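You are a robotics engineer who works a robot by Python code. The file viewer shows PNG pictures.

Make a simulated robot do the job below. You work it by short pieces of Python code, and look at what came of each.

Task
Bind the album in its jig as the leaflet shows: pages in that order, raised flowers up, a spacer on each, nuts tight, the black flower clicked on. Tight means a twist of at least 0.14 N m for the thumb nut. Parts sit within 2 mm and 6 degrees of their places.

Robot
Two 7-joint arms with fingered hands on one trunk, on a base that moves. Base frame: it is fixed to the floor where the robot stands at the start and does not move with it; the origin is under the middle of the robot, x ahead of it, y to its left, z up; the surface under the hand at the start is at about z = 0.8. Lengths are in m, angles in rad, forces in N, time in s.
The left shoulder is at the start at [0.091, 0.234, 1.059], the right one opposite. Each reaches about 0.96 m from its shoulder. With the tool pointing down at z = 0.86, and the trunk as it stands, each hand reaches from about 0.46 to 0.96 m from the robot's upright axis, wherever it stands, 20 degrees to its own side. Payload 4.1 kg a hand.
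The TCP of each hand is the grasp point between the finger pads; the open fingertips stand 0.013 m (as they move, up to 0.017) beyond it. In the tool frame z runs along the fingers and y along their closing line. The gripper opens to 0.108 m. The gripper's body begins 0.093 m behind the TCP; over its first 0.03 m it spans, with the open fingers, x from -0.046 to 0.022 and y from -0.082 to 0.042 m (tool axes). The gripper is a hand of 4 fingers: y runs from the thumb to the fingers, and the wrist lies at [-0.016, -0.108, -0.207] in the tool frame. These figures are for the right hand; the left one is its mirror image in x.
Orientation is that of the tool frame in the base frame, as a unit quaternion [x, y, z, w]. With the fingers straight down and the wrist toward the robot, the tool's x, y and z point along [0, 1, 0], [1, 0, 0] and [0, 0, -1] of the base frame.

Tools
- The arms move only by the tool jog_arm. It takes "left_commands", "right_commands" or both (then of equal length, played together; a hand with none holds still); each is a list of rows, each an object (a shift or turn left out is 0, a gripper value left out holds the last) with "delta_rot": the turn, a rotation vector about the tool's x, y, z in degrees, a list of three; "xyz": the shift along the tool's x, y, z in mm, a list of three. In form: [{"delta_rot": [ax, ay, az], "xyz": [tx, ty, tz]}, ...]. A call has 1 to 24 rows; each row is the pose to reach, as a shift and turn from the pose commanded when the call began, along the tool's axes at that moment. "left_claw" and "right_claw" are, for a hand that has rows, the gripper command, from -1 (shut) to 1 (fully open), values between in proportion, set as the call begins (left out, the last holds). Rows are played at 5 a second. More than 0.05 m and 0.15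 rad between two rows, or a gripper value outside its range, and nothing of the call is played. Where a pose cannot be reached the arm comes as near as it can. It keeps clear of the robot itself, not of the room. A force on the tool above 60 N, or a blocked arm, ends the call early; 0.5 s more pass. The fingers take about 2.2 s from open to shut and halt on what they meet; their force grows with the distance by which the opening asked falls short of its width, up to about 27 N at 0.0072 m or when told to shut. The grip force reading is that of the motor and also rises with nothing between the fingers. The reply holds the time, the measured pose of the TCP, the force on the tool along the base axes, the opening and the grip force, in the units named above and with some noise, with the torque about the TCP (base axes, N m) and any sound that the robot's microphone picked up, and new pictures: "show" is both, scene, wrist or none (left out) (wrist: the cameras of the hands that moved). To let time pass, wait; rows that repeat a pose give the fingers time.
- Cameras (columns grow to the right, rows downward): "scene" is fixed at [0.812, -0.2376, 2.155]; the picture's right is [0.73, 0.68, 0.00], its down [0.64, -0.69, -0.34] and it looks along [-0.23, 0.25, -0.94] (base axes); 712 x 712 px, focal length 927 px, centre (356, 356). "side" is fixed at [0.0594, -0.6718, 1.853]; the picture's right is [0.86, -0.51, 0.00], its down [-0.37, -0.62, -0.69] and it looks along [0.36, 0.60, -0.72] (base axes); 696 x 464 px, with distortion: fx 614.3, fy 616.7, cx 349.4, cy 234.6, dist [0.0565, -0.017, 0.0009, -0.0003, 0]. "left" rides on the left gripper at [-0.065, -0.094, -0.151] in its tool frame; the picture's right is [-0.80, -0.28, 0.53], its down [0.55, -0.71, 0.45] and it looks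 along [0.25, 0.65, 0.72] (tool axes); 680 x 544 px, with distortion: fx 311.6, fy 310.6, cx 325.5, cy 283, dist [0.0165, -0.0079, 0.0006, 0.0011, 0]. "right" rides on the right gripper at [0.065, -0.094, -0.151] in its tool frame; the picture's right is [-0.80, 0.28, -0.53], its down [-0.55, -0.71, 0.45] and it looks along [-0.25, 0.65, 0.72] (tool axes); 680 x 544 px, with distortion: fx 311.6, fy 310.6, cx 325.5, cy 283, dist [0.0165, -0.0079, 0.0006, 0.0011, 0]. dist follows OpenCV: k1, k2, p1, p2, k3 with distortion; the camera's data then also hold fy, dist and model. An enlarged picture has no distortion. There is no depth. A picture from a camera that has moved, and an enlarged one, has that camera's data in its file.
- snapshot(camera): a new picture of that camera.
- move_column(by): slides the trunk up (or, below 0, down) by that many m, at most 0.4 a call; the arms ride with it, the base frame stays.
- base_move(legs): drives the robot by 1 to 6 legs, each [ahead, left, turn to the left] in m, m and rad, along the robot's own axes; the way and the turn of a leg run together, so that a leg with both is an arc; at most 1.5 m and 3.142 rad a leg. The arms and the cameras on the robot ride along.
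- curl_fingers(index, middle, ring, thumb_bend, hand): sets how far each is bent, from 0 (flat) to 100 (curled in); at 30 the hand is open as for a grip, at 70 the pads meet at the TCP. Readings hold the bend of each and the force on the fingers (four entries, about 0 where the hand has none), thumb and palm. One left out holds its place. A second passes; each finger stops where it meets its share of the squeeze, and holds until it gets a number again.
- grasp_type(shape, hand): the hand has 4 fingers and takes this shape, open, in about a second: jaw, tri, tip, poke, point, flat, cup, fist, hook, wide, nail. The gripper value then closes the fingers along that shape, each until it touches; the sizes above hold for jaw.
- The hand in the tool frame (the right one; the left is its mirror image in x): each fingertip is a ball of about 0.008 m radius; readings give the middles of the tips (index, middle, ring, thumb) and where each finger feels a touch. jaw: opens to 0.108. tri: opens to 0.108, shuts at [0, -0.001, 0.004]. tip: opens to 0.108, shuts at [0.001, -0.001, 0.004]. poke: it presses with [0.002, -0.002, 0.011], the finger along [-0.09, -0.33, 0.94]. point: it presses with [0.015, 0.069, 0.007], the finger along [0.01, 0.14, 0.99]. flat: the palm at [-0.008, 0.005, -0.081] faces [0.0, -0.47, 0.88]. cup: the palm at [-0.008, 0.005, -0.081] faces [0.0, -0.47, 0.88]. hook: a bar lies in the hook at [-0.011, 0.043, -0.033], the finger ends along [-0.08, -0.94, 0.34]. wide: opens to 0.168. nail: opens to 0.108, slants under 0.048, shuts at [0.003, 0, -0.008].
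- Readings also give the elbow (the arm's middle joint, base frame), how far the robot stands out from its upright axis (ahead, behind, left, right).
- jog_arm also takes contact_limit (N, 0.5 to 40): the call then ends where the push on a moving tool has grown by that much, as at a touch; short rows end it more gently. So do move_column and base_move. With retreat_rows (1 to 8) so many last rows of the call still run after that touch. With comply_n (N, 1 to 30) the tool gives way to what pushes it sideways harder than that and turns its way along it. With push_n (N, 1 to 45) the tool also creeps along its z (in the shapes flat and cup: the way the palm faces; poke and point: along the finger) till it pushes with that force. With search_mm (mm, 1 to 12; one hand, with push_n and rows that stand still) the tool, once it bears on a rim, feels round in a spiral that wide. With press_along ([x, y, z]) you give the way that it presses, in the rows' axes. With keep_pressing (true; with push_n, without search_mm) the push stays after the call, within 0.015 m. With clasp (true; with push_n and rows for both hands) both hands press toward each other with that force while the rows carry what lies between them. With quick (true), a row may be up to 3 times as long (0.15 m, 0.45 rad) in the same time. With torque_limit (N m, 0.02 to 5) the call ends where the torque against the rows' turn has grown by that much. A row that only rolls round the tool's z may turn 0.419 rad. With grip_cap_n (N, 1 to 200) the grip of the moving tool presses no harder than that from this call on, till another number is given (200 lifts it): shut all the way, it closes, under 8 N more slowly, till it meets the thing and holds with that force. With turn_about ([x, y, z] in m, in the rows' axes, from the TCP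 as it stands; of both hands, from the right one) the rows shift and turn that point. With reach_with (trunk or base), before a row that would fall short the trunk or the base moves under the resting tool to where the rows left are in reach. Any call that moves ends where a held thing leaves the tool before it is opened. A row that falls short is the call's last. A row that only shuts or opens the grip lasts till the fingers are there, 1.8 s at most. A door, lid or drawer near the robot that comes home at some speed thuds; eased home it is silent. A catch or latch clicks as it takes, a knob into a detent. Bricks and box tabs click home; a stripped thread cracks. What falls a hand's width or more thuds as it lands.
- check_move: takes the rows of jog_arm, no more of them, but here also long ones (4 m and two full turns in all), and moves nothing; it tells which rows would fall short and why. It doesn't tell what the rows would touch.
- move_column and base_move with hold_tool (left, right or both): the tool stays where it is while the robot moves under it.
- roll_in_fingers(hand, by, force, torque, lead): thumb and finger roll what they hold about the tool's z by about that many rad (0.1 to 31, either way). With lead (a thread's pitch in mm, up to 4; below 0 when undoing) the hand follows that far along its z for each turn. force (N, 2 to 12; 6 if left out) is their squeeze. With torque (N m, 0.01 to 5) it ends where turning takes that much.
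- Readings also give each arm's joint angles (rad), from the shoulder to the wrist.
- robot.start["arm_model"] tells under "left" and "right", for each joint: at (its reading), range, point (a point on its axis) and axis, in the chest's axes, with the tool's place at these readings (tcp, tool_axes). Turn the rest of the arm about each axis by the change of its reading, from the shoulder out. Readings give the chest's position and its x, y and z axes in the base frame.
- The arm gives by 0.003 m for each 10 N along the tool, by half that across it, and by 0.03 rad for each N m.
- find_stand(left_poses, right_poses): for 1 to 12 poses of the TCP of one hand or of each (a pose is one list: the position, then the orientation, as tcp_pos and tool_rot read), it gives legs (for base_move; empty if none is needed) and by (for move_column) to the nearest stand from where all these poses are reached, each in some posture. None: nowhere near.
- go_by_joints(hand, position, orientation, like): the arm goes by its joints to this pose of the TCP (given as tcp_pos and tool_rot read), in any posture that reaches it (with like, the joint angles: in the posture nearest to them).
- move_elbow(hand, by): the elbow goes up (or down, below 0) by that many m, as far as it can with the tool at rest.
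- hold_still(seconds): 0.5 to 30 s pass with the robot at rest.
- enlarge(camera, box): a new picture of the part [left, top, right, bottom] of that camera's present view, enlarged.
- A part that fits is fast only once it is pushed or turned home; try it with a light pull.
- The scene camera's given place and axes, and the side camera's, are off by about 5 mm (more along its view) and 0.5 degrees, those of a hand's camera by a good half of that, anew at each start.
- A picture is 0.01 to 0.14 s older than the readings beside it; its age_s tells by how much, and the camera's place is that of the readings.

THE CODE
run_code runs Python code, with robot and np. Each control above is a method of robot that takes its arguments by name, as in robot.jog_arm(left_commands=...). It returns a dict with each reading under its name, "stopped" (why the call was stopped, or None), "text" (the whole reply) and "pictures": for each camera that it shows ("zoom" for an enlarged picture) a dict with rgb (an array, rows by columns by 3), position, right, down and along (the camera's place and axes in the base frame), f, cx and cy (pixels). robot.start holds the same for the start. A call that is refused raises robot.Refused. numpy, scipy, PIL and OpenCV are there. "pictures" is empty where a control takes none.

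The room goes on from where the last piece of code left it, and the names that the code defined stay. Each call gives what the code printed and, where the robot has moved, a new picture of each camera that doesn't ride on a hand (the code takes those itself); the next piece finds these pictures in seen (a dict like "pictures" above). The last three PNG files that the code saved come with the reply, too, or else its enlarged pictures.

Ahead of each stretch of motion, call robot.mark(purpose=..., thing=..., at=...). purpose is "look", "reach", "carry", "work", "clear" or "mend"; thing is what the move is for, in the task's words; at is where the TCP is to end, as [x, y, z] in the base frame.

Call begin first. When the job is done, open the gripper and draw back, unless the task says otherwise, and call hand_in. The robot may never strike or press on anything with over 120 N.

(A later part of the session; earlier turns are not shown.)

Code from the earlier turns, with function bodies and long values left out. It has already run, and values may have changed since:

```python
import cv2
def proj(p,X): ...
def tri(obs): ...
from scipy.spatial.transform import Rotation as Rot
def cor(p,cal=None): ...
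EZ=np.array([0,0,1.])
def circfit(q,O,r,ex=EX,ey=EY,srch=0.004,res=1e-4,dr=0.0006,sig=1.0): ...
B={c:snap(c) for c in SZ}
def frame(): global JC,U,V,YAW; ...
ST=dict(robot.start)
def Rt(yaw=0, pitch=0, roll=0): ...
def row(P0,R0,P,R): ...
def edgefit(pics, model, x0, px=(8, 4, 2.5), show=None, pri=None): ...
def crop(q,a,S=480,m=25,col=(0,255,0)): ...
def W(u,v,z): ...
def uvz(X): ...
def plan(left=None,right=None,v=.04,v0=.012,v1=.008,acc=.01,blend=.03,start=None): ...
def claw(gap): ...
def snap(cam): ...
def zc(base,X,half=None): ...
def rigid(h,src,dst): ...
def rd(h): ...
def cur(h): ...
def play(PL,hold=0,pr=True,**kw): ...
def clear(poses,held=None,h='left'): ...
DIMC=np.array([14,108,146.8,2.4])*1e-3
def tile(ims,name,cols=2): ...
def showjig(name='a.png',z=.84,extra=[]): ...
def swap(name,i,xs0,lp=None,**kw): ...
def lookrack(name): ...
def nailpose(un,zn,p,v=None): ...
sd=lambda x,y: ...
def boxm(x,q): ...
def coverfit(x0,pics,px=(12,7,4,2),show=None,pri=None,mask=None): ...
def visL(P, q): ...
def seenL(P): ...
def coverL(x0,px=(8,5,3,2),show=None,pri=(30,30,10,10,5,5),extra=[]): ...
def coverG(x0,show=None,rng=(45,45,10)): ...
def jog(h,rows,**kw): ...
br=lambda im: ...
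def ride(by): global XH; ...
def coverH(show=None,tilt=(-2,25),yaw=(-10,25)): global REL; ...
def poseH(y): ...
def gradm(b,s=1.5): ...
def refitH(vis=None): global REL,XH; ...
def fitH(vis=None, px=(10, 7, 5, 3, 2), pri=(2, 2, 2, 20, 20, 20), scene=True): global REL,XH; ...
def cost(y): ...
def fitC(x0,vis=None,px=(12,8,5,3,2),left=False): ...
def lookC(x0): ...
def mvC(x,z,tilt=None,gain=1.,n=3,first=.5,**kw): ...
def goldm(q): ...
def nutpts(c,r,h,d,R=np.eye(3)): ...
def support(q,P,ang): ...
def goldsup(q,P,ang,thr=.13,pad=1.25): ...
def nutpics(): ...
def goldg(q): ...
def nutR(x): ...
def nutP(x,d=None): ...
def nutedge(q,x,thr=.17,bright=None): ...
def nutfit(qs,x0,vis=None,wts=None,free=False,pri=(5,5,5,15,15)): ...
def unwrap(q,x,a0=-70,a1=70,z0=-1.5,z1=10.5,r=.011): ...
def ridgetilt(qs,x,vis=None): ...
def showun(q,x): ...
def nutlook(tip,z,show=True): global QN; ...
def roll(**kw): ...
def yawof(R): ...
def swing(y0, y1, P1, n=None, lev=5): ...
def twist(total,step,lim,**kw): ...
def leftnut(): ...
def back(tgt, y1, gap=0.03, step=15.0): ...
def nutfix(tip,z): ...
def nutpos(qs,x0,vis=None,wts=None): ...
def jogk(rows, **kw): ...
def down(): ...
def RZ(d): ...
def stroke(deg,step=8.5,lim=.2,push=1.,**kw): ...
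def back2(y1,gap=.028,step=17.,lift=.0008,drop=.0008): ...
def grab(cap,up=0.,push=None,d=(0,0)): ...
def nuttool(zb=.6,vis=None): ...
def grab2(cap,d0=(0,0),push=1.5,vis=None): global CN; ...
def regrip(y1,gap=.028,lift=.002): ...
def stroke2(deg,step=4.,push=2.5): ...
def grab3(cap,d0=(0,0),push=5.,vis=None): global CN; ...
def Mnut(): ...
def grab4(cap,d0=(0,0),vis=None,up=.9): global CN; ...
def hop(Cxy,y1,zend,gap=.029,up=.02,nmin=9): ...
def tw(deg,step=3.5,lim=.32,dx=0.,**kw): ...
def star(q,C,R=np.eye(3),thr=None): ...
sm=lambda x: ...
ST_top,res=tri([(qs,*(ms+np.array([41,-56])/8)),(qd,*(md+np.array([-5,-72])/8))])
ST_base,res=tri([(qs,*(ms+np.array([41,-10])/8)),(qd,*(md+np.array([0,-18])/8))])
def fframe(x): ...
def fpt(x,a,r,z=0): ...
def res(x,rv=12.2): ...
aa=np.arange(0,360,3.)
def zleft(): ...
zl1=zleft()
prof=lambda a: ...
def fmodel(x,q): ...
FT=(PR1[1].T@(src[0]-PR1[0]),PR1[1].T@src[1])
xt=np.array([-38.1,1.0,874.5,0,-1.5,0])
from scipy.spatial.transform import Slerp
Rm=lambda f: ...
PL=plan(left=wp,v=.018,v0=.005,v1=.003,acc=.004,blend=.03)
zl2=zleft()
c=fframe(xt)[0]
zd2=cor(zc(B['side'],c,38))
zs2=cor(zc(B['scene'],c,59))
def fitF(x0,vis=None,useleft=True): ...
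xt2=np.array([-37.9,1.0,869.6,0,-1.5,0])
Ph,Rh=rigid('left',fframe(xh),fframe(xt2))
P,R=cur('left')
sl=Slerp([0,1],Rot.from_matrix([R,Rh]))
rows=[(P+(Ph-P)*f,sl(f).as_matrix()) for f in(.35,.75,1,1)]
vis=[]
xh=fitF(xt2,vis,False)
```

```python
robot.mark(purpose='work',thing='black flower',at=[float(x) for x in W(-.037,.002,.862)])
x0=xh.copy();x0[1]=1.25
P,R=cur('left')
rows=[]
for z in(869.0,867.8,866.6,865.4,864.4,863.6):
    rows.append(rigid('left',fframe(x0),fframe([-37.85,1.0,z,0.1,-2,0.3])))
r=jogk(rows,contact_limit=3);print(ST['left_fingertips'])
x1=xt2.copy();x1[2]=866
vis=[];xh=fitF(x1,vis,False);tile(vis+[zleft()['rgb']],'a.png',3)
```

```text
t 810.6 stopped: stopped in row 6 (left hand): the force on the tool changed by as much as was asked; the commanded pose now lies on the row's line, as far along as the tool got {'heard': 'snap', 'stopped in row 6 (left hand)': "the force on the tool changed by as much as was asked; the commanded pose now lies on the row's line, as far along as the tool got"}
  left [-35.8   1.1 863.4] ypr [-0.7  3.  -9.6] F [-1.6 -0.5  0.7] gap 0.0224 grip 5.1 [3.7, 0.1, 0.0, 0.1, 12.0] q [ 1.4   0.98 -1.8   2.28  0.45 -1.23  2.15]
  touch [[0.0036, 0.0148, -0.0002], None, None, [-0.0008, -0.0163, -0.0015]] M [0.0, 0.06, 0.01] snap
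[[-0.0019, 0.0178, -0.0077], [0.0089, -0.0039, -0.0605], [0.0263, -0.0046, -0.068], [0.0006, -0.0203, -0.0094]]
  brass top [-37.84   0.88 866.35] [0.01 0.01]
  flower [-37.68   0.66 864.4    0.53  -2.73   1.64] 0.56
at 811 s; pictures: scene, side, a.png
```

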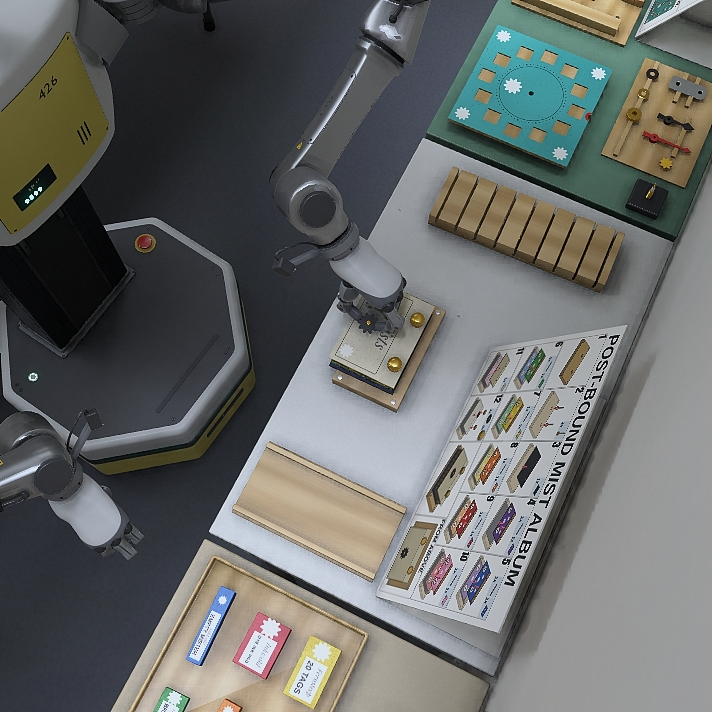

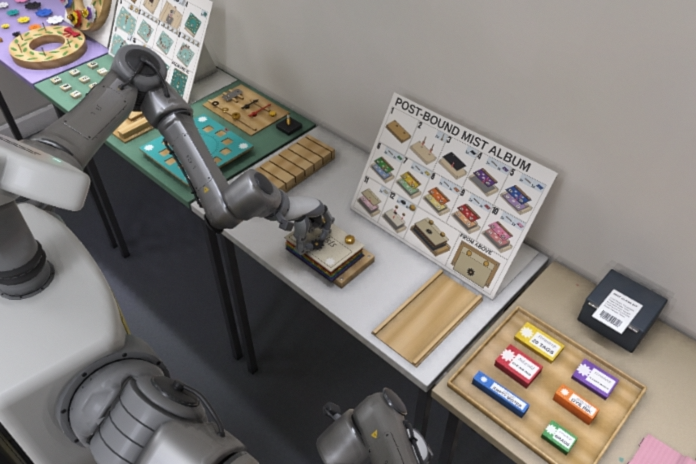

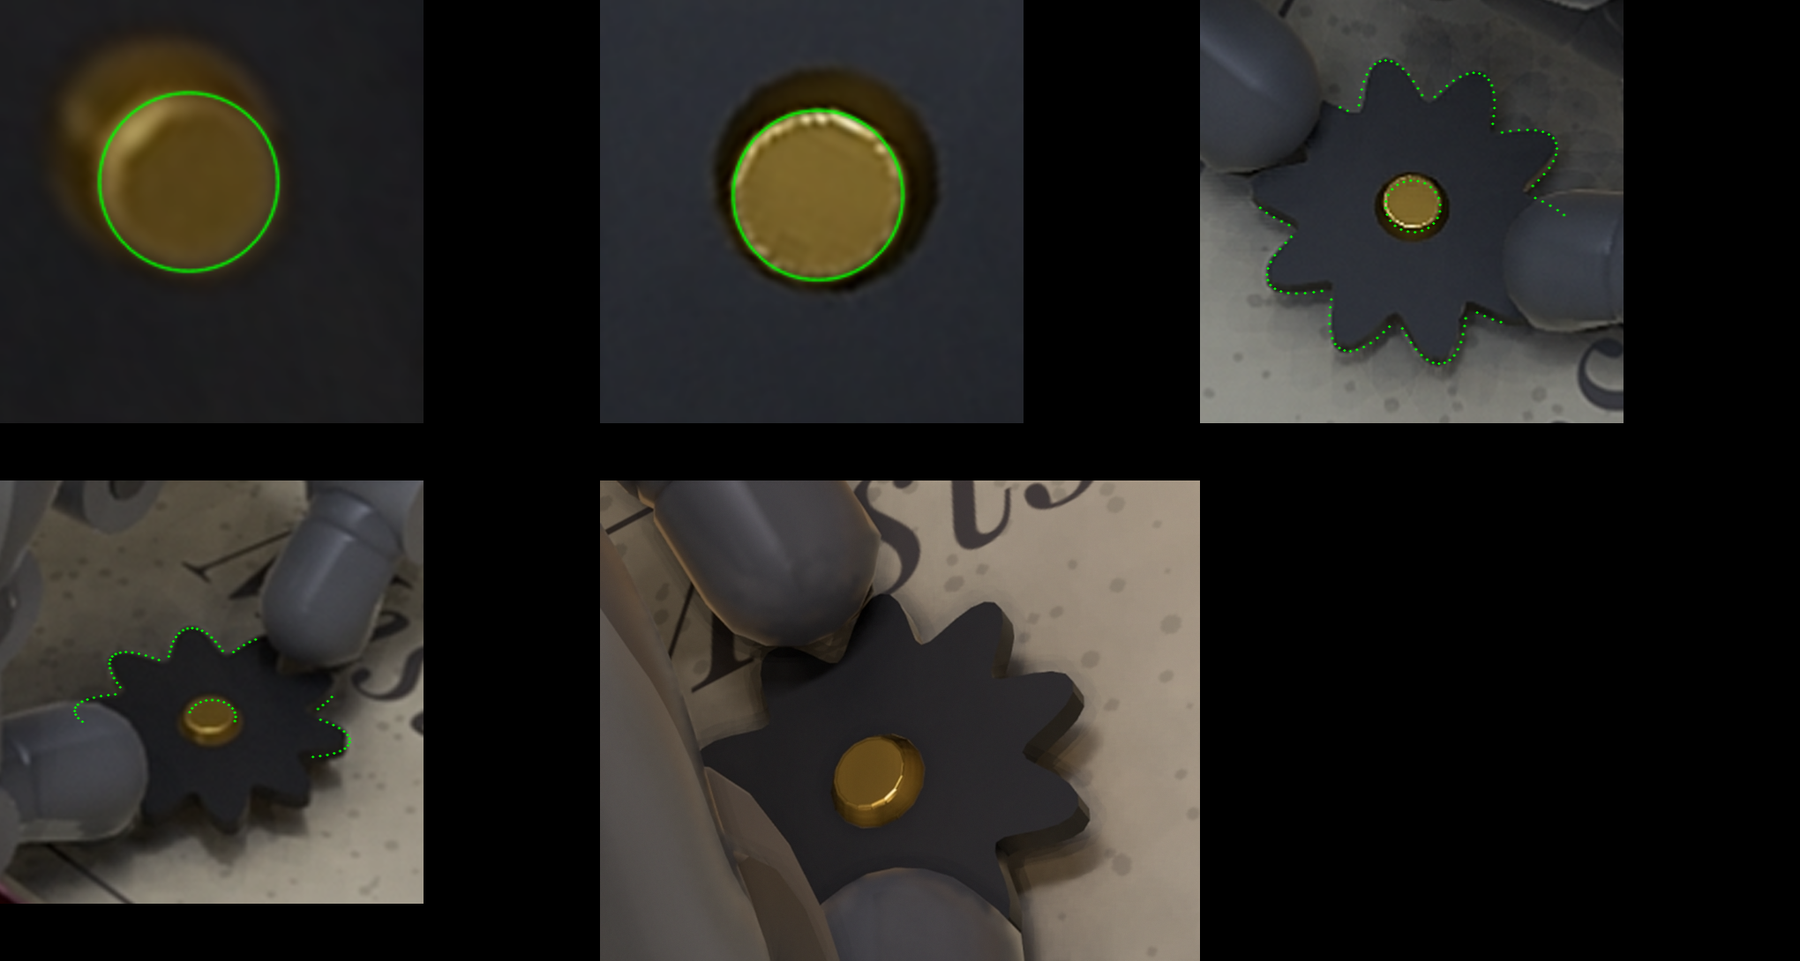

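```python
Xc=W(-.045,-.015,.855)
a0=zc(B['side'],Xc,38)['rgb'];l0=robot.enlarge(camera='left',box=[295,290,425,394])['pictures']['zoom']['rgb']
P,R=cur('left');PS,RS=P.copy(),R.copy()
r=jogk([(P+EZ*d-U*.0003,R) for d in(.001,.002,.002,.002)],contact_limit=3)
x1=xh.copy();x1[2]=866
xh2=fitF(x1,None,False)
a1=zc(B['side'],Xc,38)['rgb'];l1=robot.enlarge(camera='left',box=[295,290,425,394])['pictures']['zoom']['rgb']
an=lambda a,b:np.dstack([a.mean(2),b.mean(2),b.mean(2)]).astype('uint8')
tile([cv2.resize(an(a0,a1),None,fx=1.3,fy=1.3),an(l0,l1),cv2.resize(a1,None,fx=1.3,fy=1.3),l1],'a.png',2)
```

```text
t 812.1 stopped: stopped in row 4 (left hand): the force on the tool changed by as much as was asked; the commanded pose now lies on the row's line, as far along as the tool got {'left_mean force': [1.18, 0.79, -2.34], 'stopped in row 4 (left hand)': "the force on the tool changed by as much as was asked; the commanded pose now lies on the row's line, as far along as the tool got"}
  left [-36.1   1.  863.6] ypr [-0.9  3.2 -9.7] F [ 1.3  1.1 -1.7] gap 0.0224 grip 4.8 [4.8, 0.0, 0.0, 0.0, 11.7] q [ 1.4   0.98 -1.8   2.28  0.44 -1.23  2.15]
  touch [[0.0039, 0.0162, 0.0], None, None, [-0.0006, -0.0169, -0.0013]] M [0.04, -0.01, -0.06] 
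  brass top [-37.63   0.66 866.73] [0.04 0.04]
  flower [-37.46   0.46 864.79   0.59  -3.14   1.68] 0.54
at 812 s; pictures: scene, side, a.png
```

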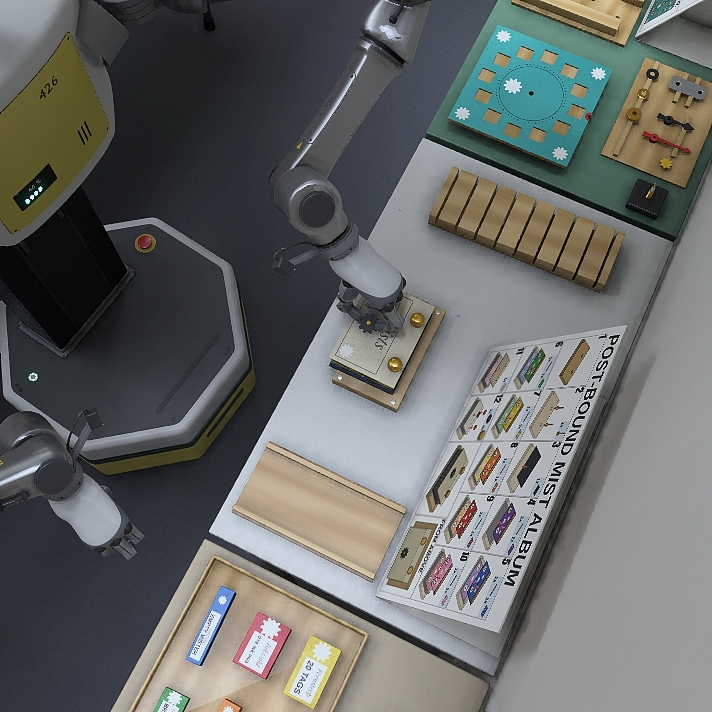

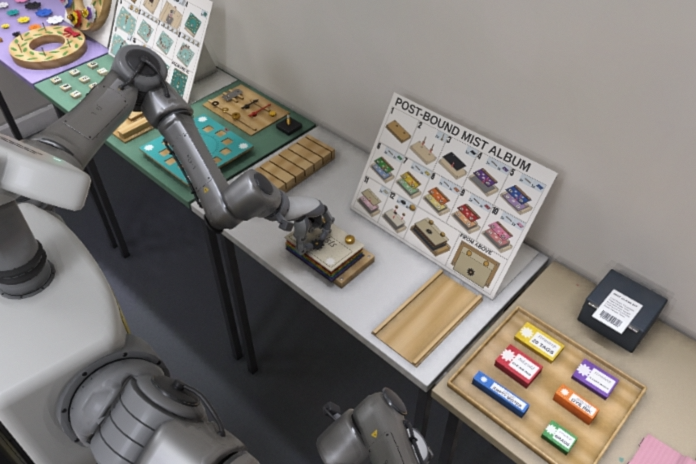

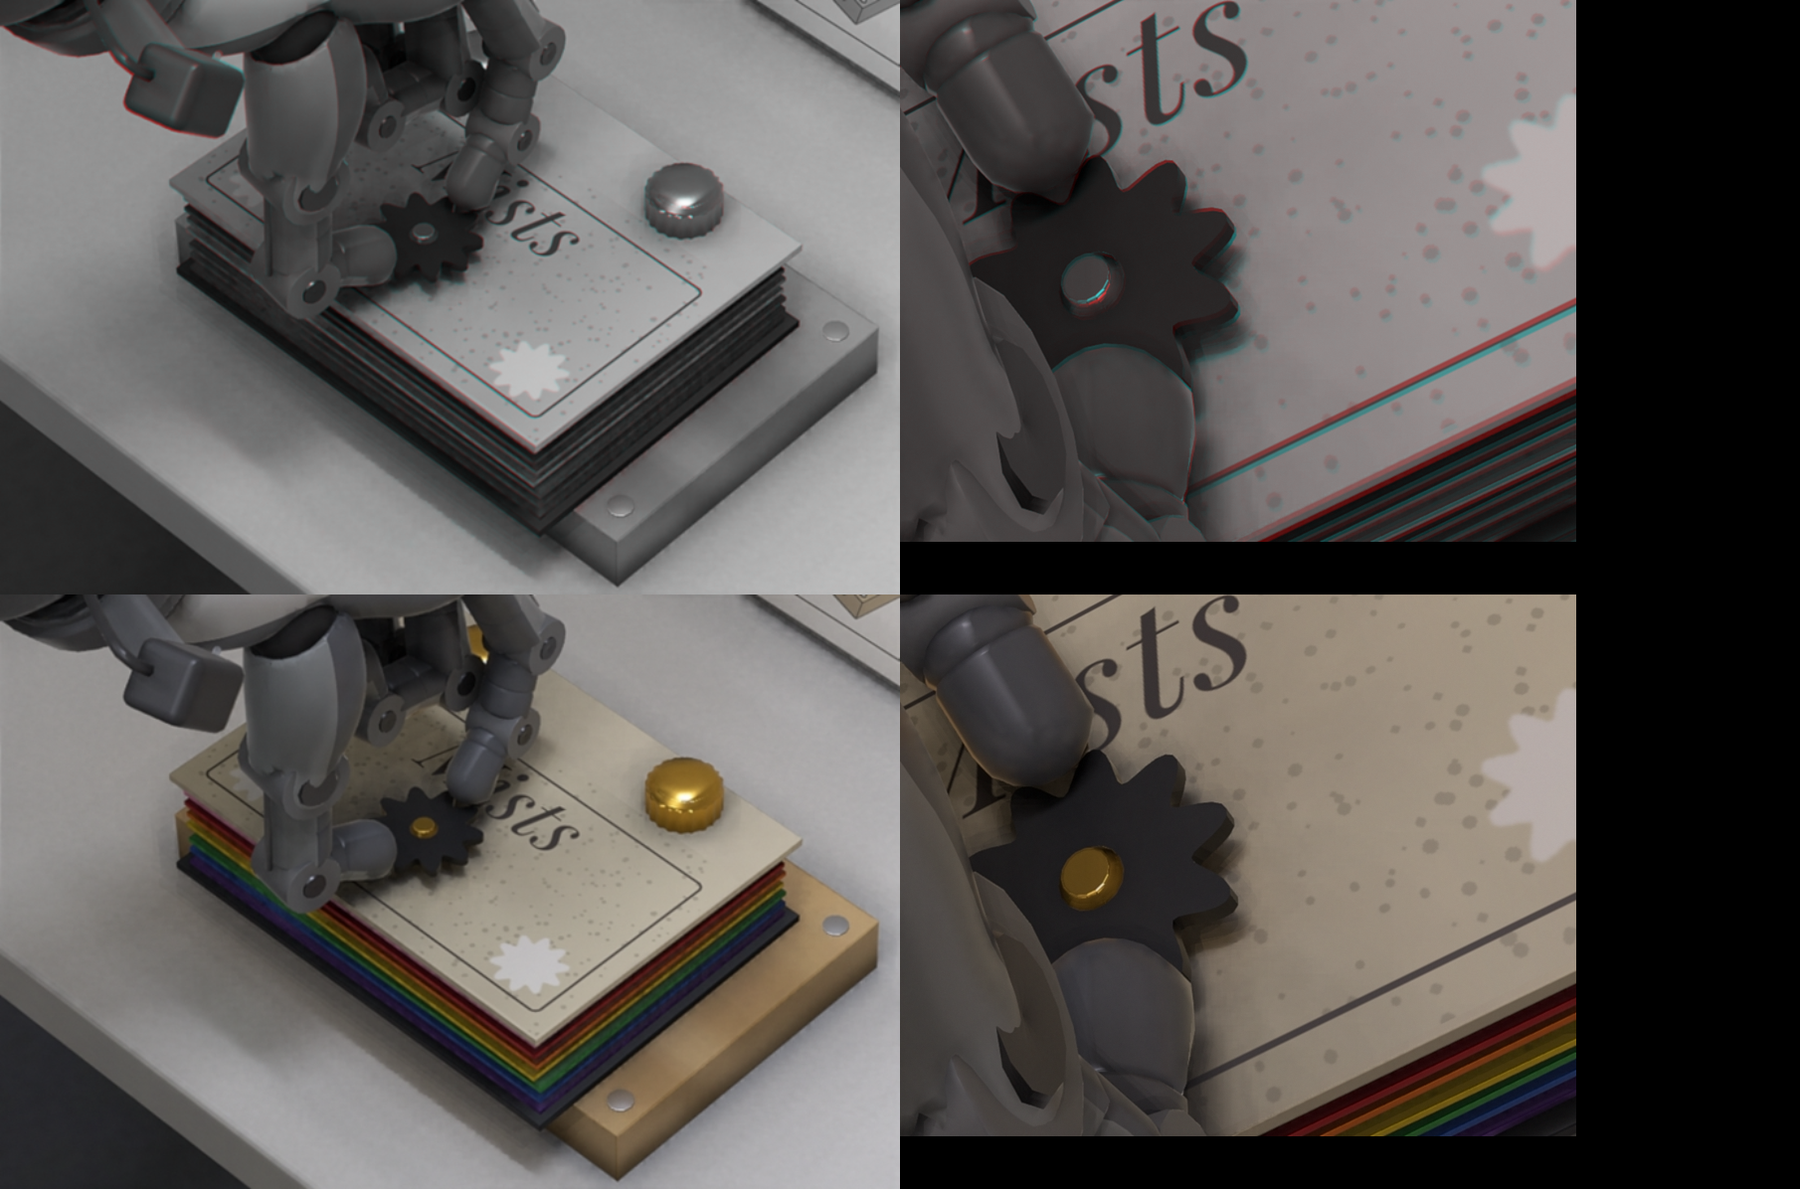

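```python
P,R=cur('left')
Pend=W(-.16,.13,.97);Rend=Rt(0,0)
robot.mark(purpose='clear',thing='black flower',at=[float(x) for x in Pend])
P0=P-EZ*.0006
rows1=[(P0,R),(P0,R),(P0,R),(P0+EZ*.004,R),(P0+EZ*.014,R),(P0+EZ*.03-U*.002,R)]
PL2=plan(left=[(W(-.07,.03,.94),Rt(0,1,-6)),(Pend,Rend)],v=.04,v0=.018,v1=.008,acc=.01,start={'left':rows1[-1]})
allr=rows1+PL2['left'];print(len(allr),clear(allr))
c=robot.check_move(left_commands=[row(P,R,*p) for p in allr]);print(c['text'])
if 'every row is in reach' in c['text']:
    r=play({'left':rows1},left_claw=claw(.044))
    if not r['stopped']:
        PL2['right']=[cur('right')]*len(PL2['left'])
        r=play(PL2,left_claw=1,right_claw=1)
B['scene']=snap('scene');B['side']=snap('side');B['left']=snap('left')
showjig('a.png',.84)
```

```text
14 {}
left hand would fall short: row 10, 11, 12, 13, 14 (row 10: joint 4 at its end (1 is at the shoulder); short by 0.033 m and 0.017 rad; another posture of the arm reaches the last pose; with reach_with the robot looks for a place from which the rows are in reach)
left fingertips at the last pose, as now bent (base frame): [[0.338, 0.258, 0.978], [0.313, 0.263, 1.032], [0.307, 0.28, 1.04], [0.299, 0.249, 0.98]]
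at 812 s; pictures: scene, side, a.png
```

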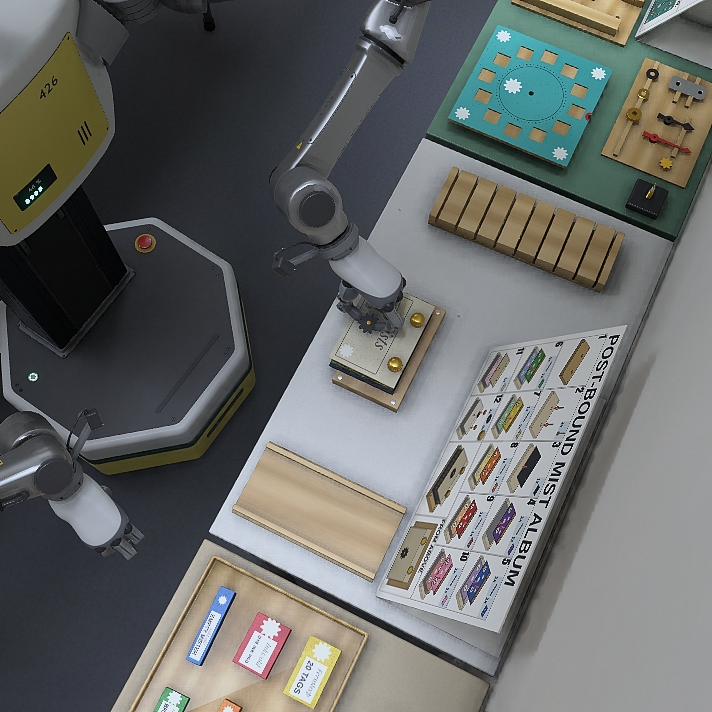

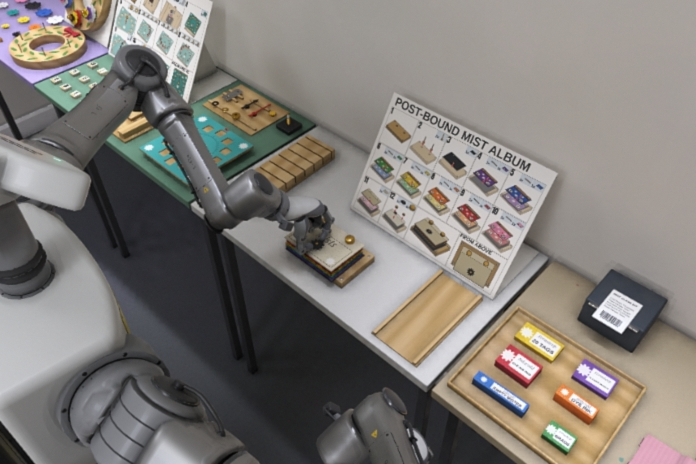

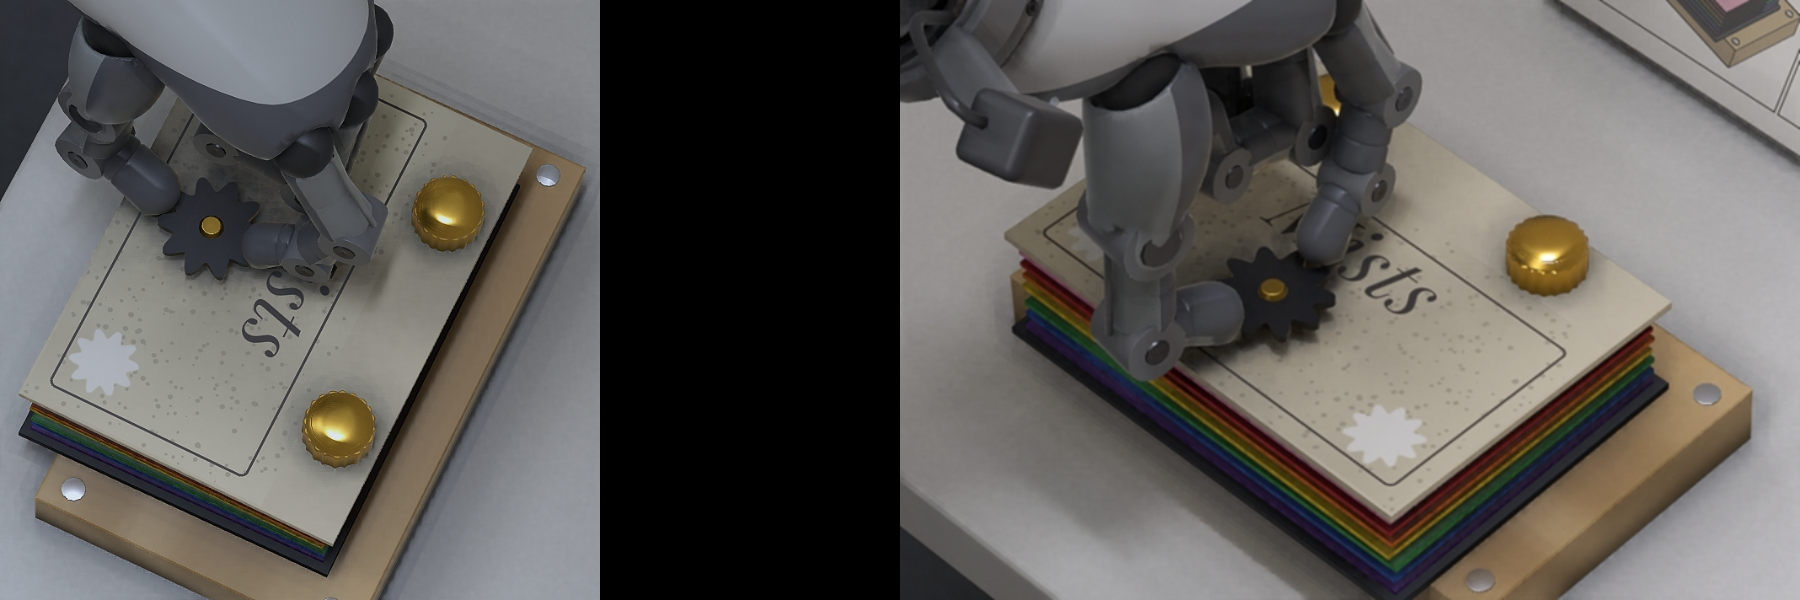

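```python
Pend=W(-.06,.15,.965);Rend=Rt(0,0,-5)
robot.mark(purpose='clear',thing='black flower',at=[float(x) for x in Pend])
rows1=[(P0,R),(P0,R),(P0,R),(P0+EZ*.004,R),(P0+EZ*.014,R),(P0+EZ*.03,R)]
PL2=plan(left=[(W(-.04,.03,.94),Rt(0,2,-8)),(Pend,Rend)],v=.04,v0=.018,v1=.008,acc=.01,start={'left':rows1[-1]})
allr=rows1+PL2['left'];print(len(allr),clear(allr))
c=robot.check_move(left_commands=[row(P,R,*p) for p in allr]);print(c['text'])
if 'every row is in reach' in c['text']:
    r=play({'left':rows1},left_claw=claw(.044))
    if not r['stopped']:
        PL2['right']=[cur('right')]*len(PL2['left'])
        r=play(PL2,hold=2,left_claw=1,right_claw=1)
B['scene']=snap('scene');B['side']=snap('side');B['left']=snap('left')
showjig('a.png',.84)
```

```text
14 {}
every row is in reach
left fingertips at the last pose, as now bent (base frame): [[0.428, 0.306, 0.973], [0.402, 0.315, 1.025], [0.396, 0.332, 1.032], [0.389, 0.297, 0.974]]
t 815.0 stopped: None {}
  left [-36.6   1.5 894. ] ypr [-0.7  3.  -9.6] F [-0.5  0.2 -0.5] gap 0.0448 grip 0.1 [0.1, 0.1, 0.0, 0.0, 0.0] q [ 1.44  1.01 -1.77  2.32  0.52 -1.24  2.13]
t 817.1 stopped: None {'left_mean force': [-0.03, 0.03, 0.58], 'right_mean force': [0.47, -0.39, -0.14]}
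  left [-61.2 151.5 965.7] ypr [-0.1  0.2 -5.2] F [ 0.   0.8 -0.1] gap 0.1007 grip 0.1 [0.0, 0.0, 0.1, 0.0, 0.1] q [ 1.56  1.48 -1.78  2.51  0.74 -1.11  1.82]
  right [-250.6 -420.8  740.8] ypr [-24.8   0.2  -0.1] F [-0.1  0.4 -0.5] gap 0.1028 grip 0.1 [0.0, 0.1, 0.0, 0.0, 0.0] q [ 0.62  1.4  -1.15  2.32 -2.73  1.22 -1.48]
at 818 s; pictures: scene, side, a.png
```

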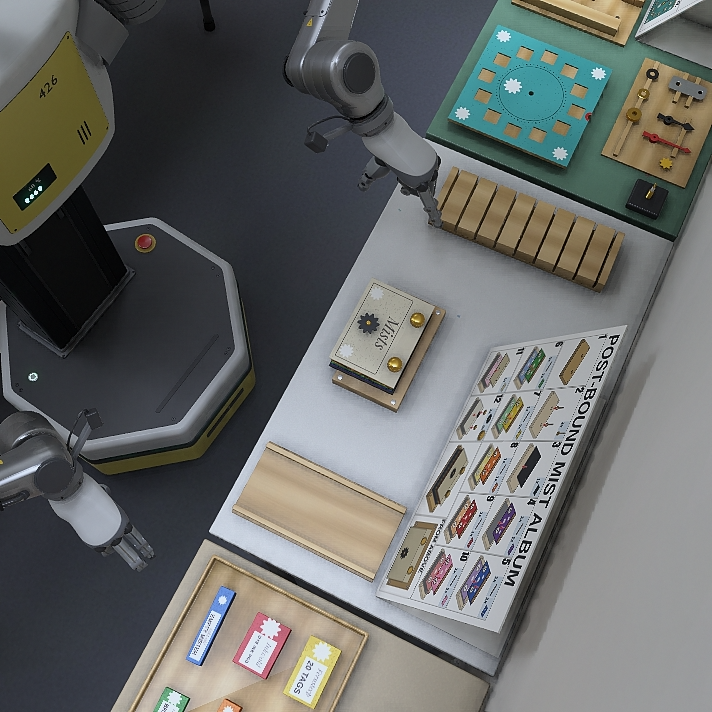

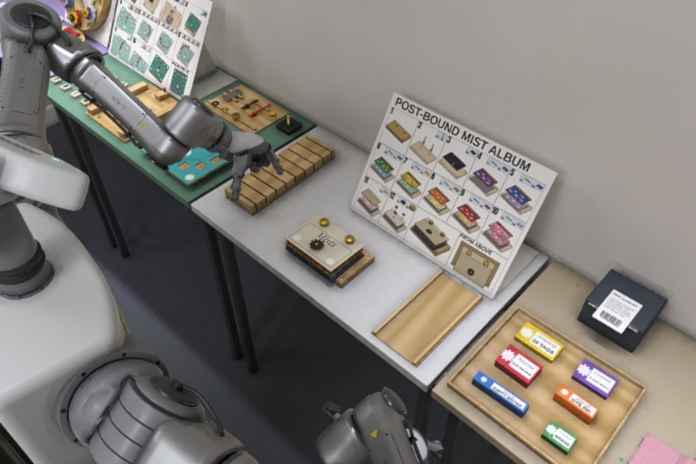

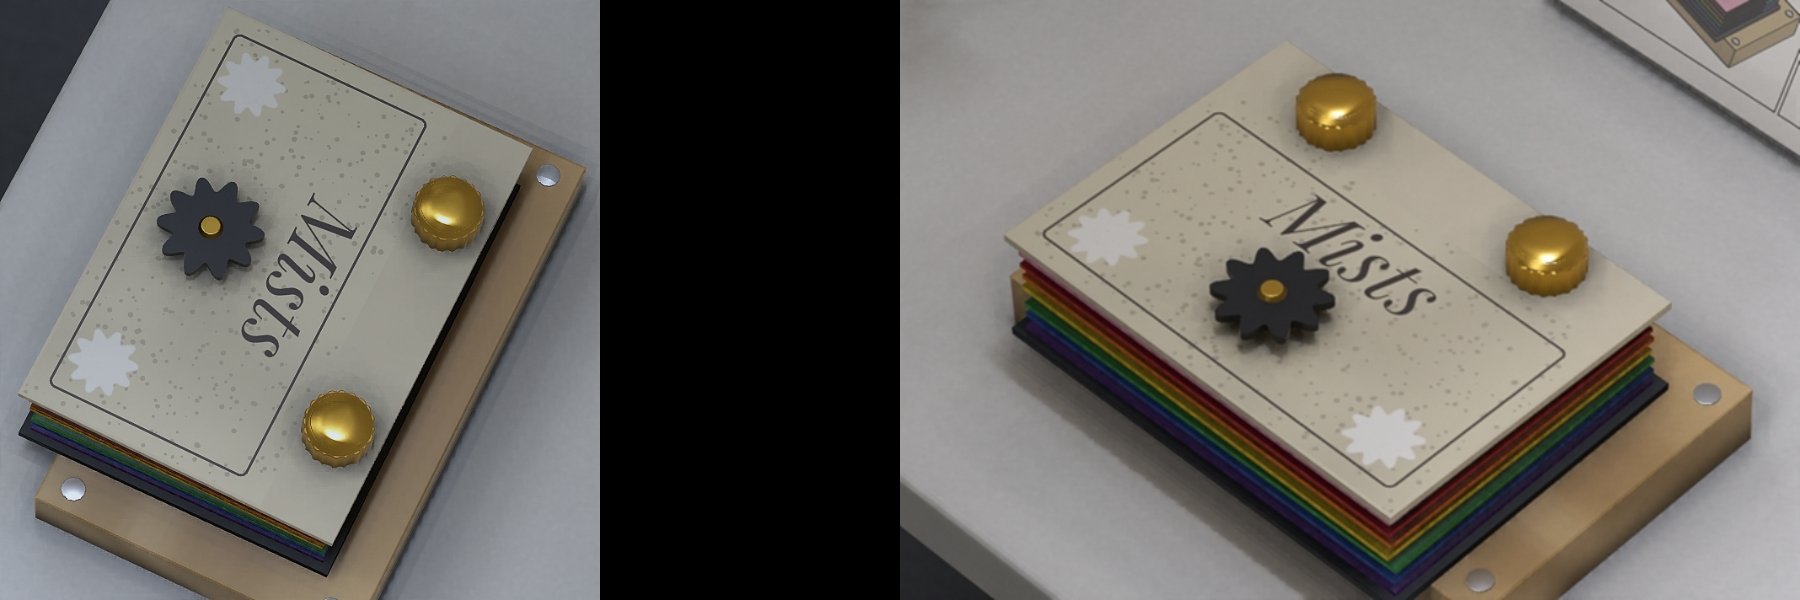

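```python
xF=fitF(np.array([-37.7,.7,864.6,0,-1.5,0]),None,False)
print(DIMC)
for nm in('xc','xC','XC','x'):
    if nm in globals():print(nm,globals()[nm])
s0=robot.start['pictures']['scene']['rgb'];d0=robot.start['pictures']['side']['rgb']
an=lambda a,b:np.dstack([a.mean(2),b.mean(2),b.mean(2)]).astype('uint8')
q=cor(zc(B['side'],W(-.02,-.06,.835),20))
B['left']=snap('left');ql=zc(B['left'],W(-.01,0,.84),90)
tile([an(s0,B['scene']['rgb']),an(d0,B['side']['rgb']),cv2.resize(q['rgb'],None,fx=1.2,fy=1.2),ql['rgb']],'a.png',2)
```

```text
brass top [-37.81   0.74 866.39] [0.01 0.01]
  flower [-37.75   0.59 864.17   0.5   -2.54   1.8 ] 0.5
[0.014  0.108  0.1468 0.0024]
XC [ 24.6877   0.2995 851.3957  -0.0838   1.7143  -2.9145]
x [-199.9373  375.1665    1.8433   44.8795    0.0314   -0.0385]
at 821 s; pictures: a.png
```

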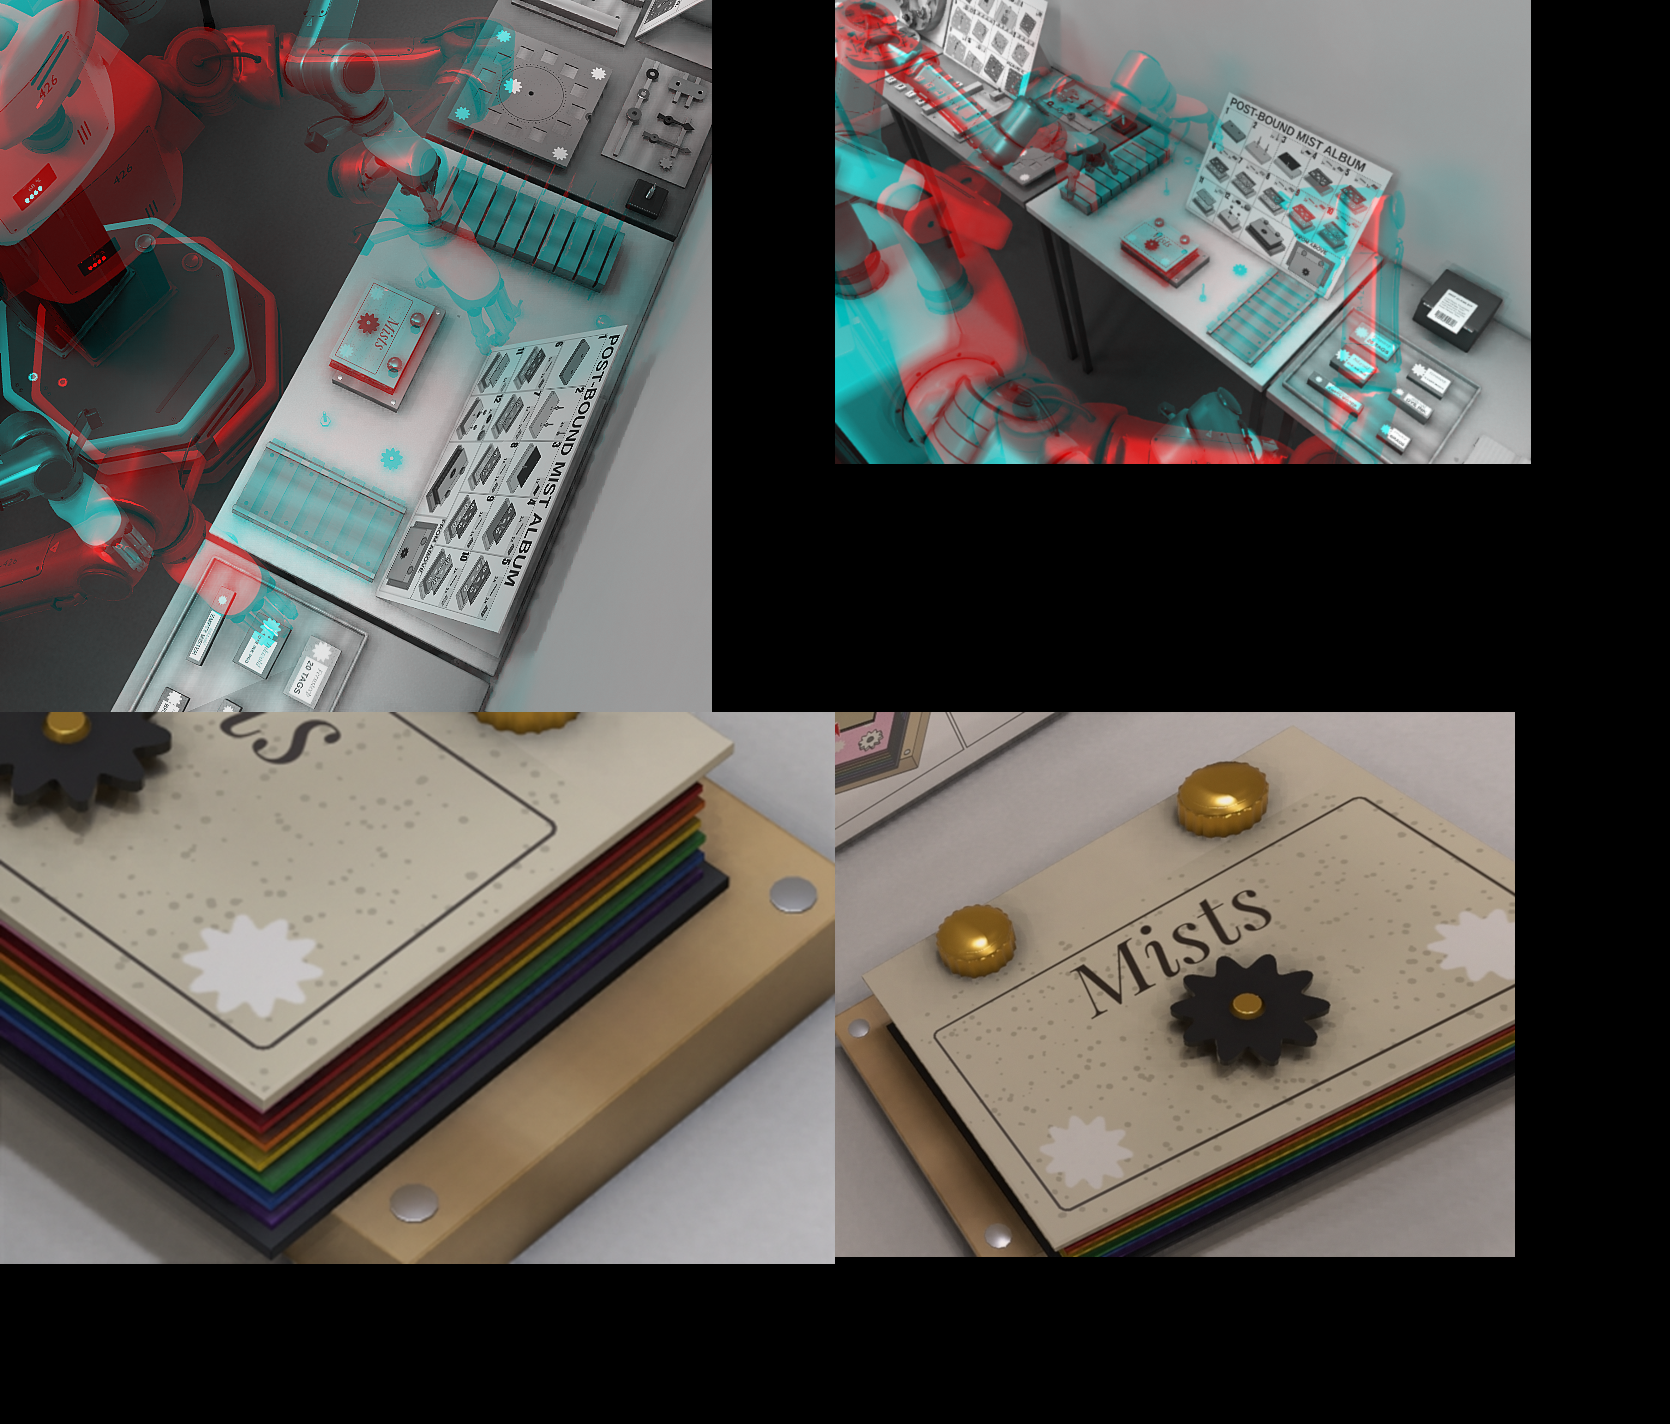

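```python
vis=[];xc=fitC(np.array([25.5,0.2,853.5,0,1.5,0]),vis)
for v_ in(.040,-.040):
    obs=[]
    for q in(cor(zc(B['scene'],W(.0256,v_,.86),59)),cor(zc(B['side'],W(.0256,v_,.86),38))):
        a=np.radians(np.arange(0,360,10.));ring=lambda z:W(.0256,v_,z)+.011*(np.cos(a)[:,None]*U+np.sin(a)[:,None]*V)
        vis.append(crop(q,proj(q,ring(.8547)),480,30))
tile(vis,'a.png',3)
```

```text
cover [ 25.77   0.69 854.58  -0.21   1.31   0.18] 0.2
at 825 s; pictures: a.png
```

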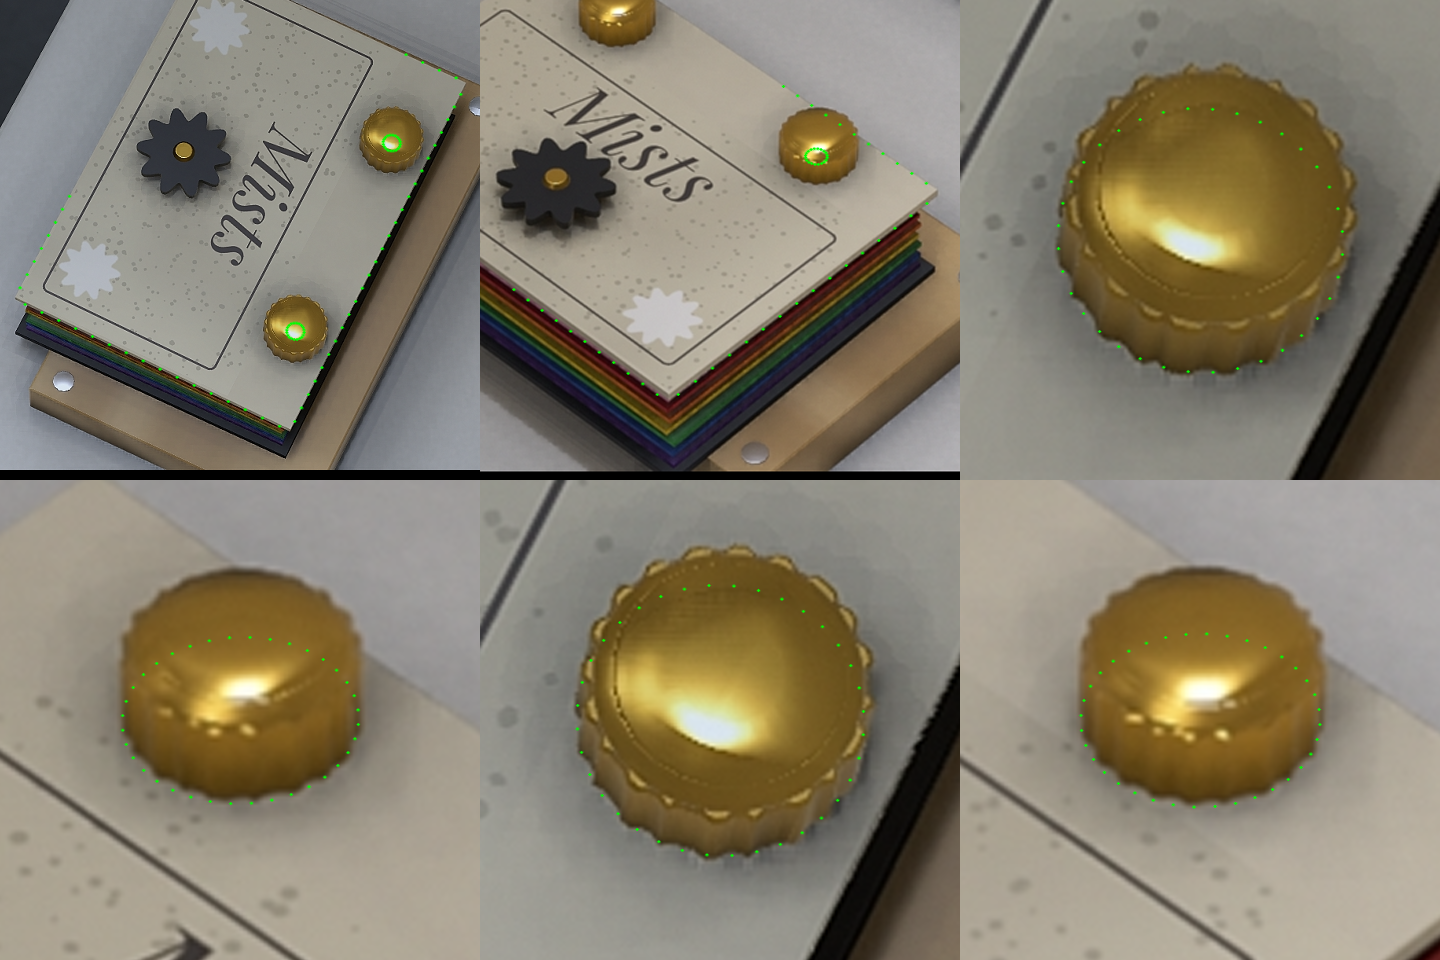

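Request:
hand_in()

```text
Handed in.
```

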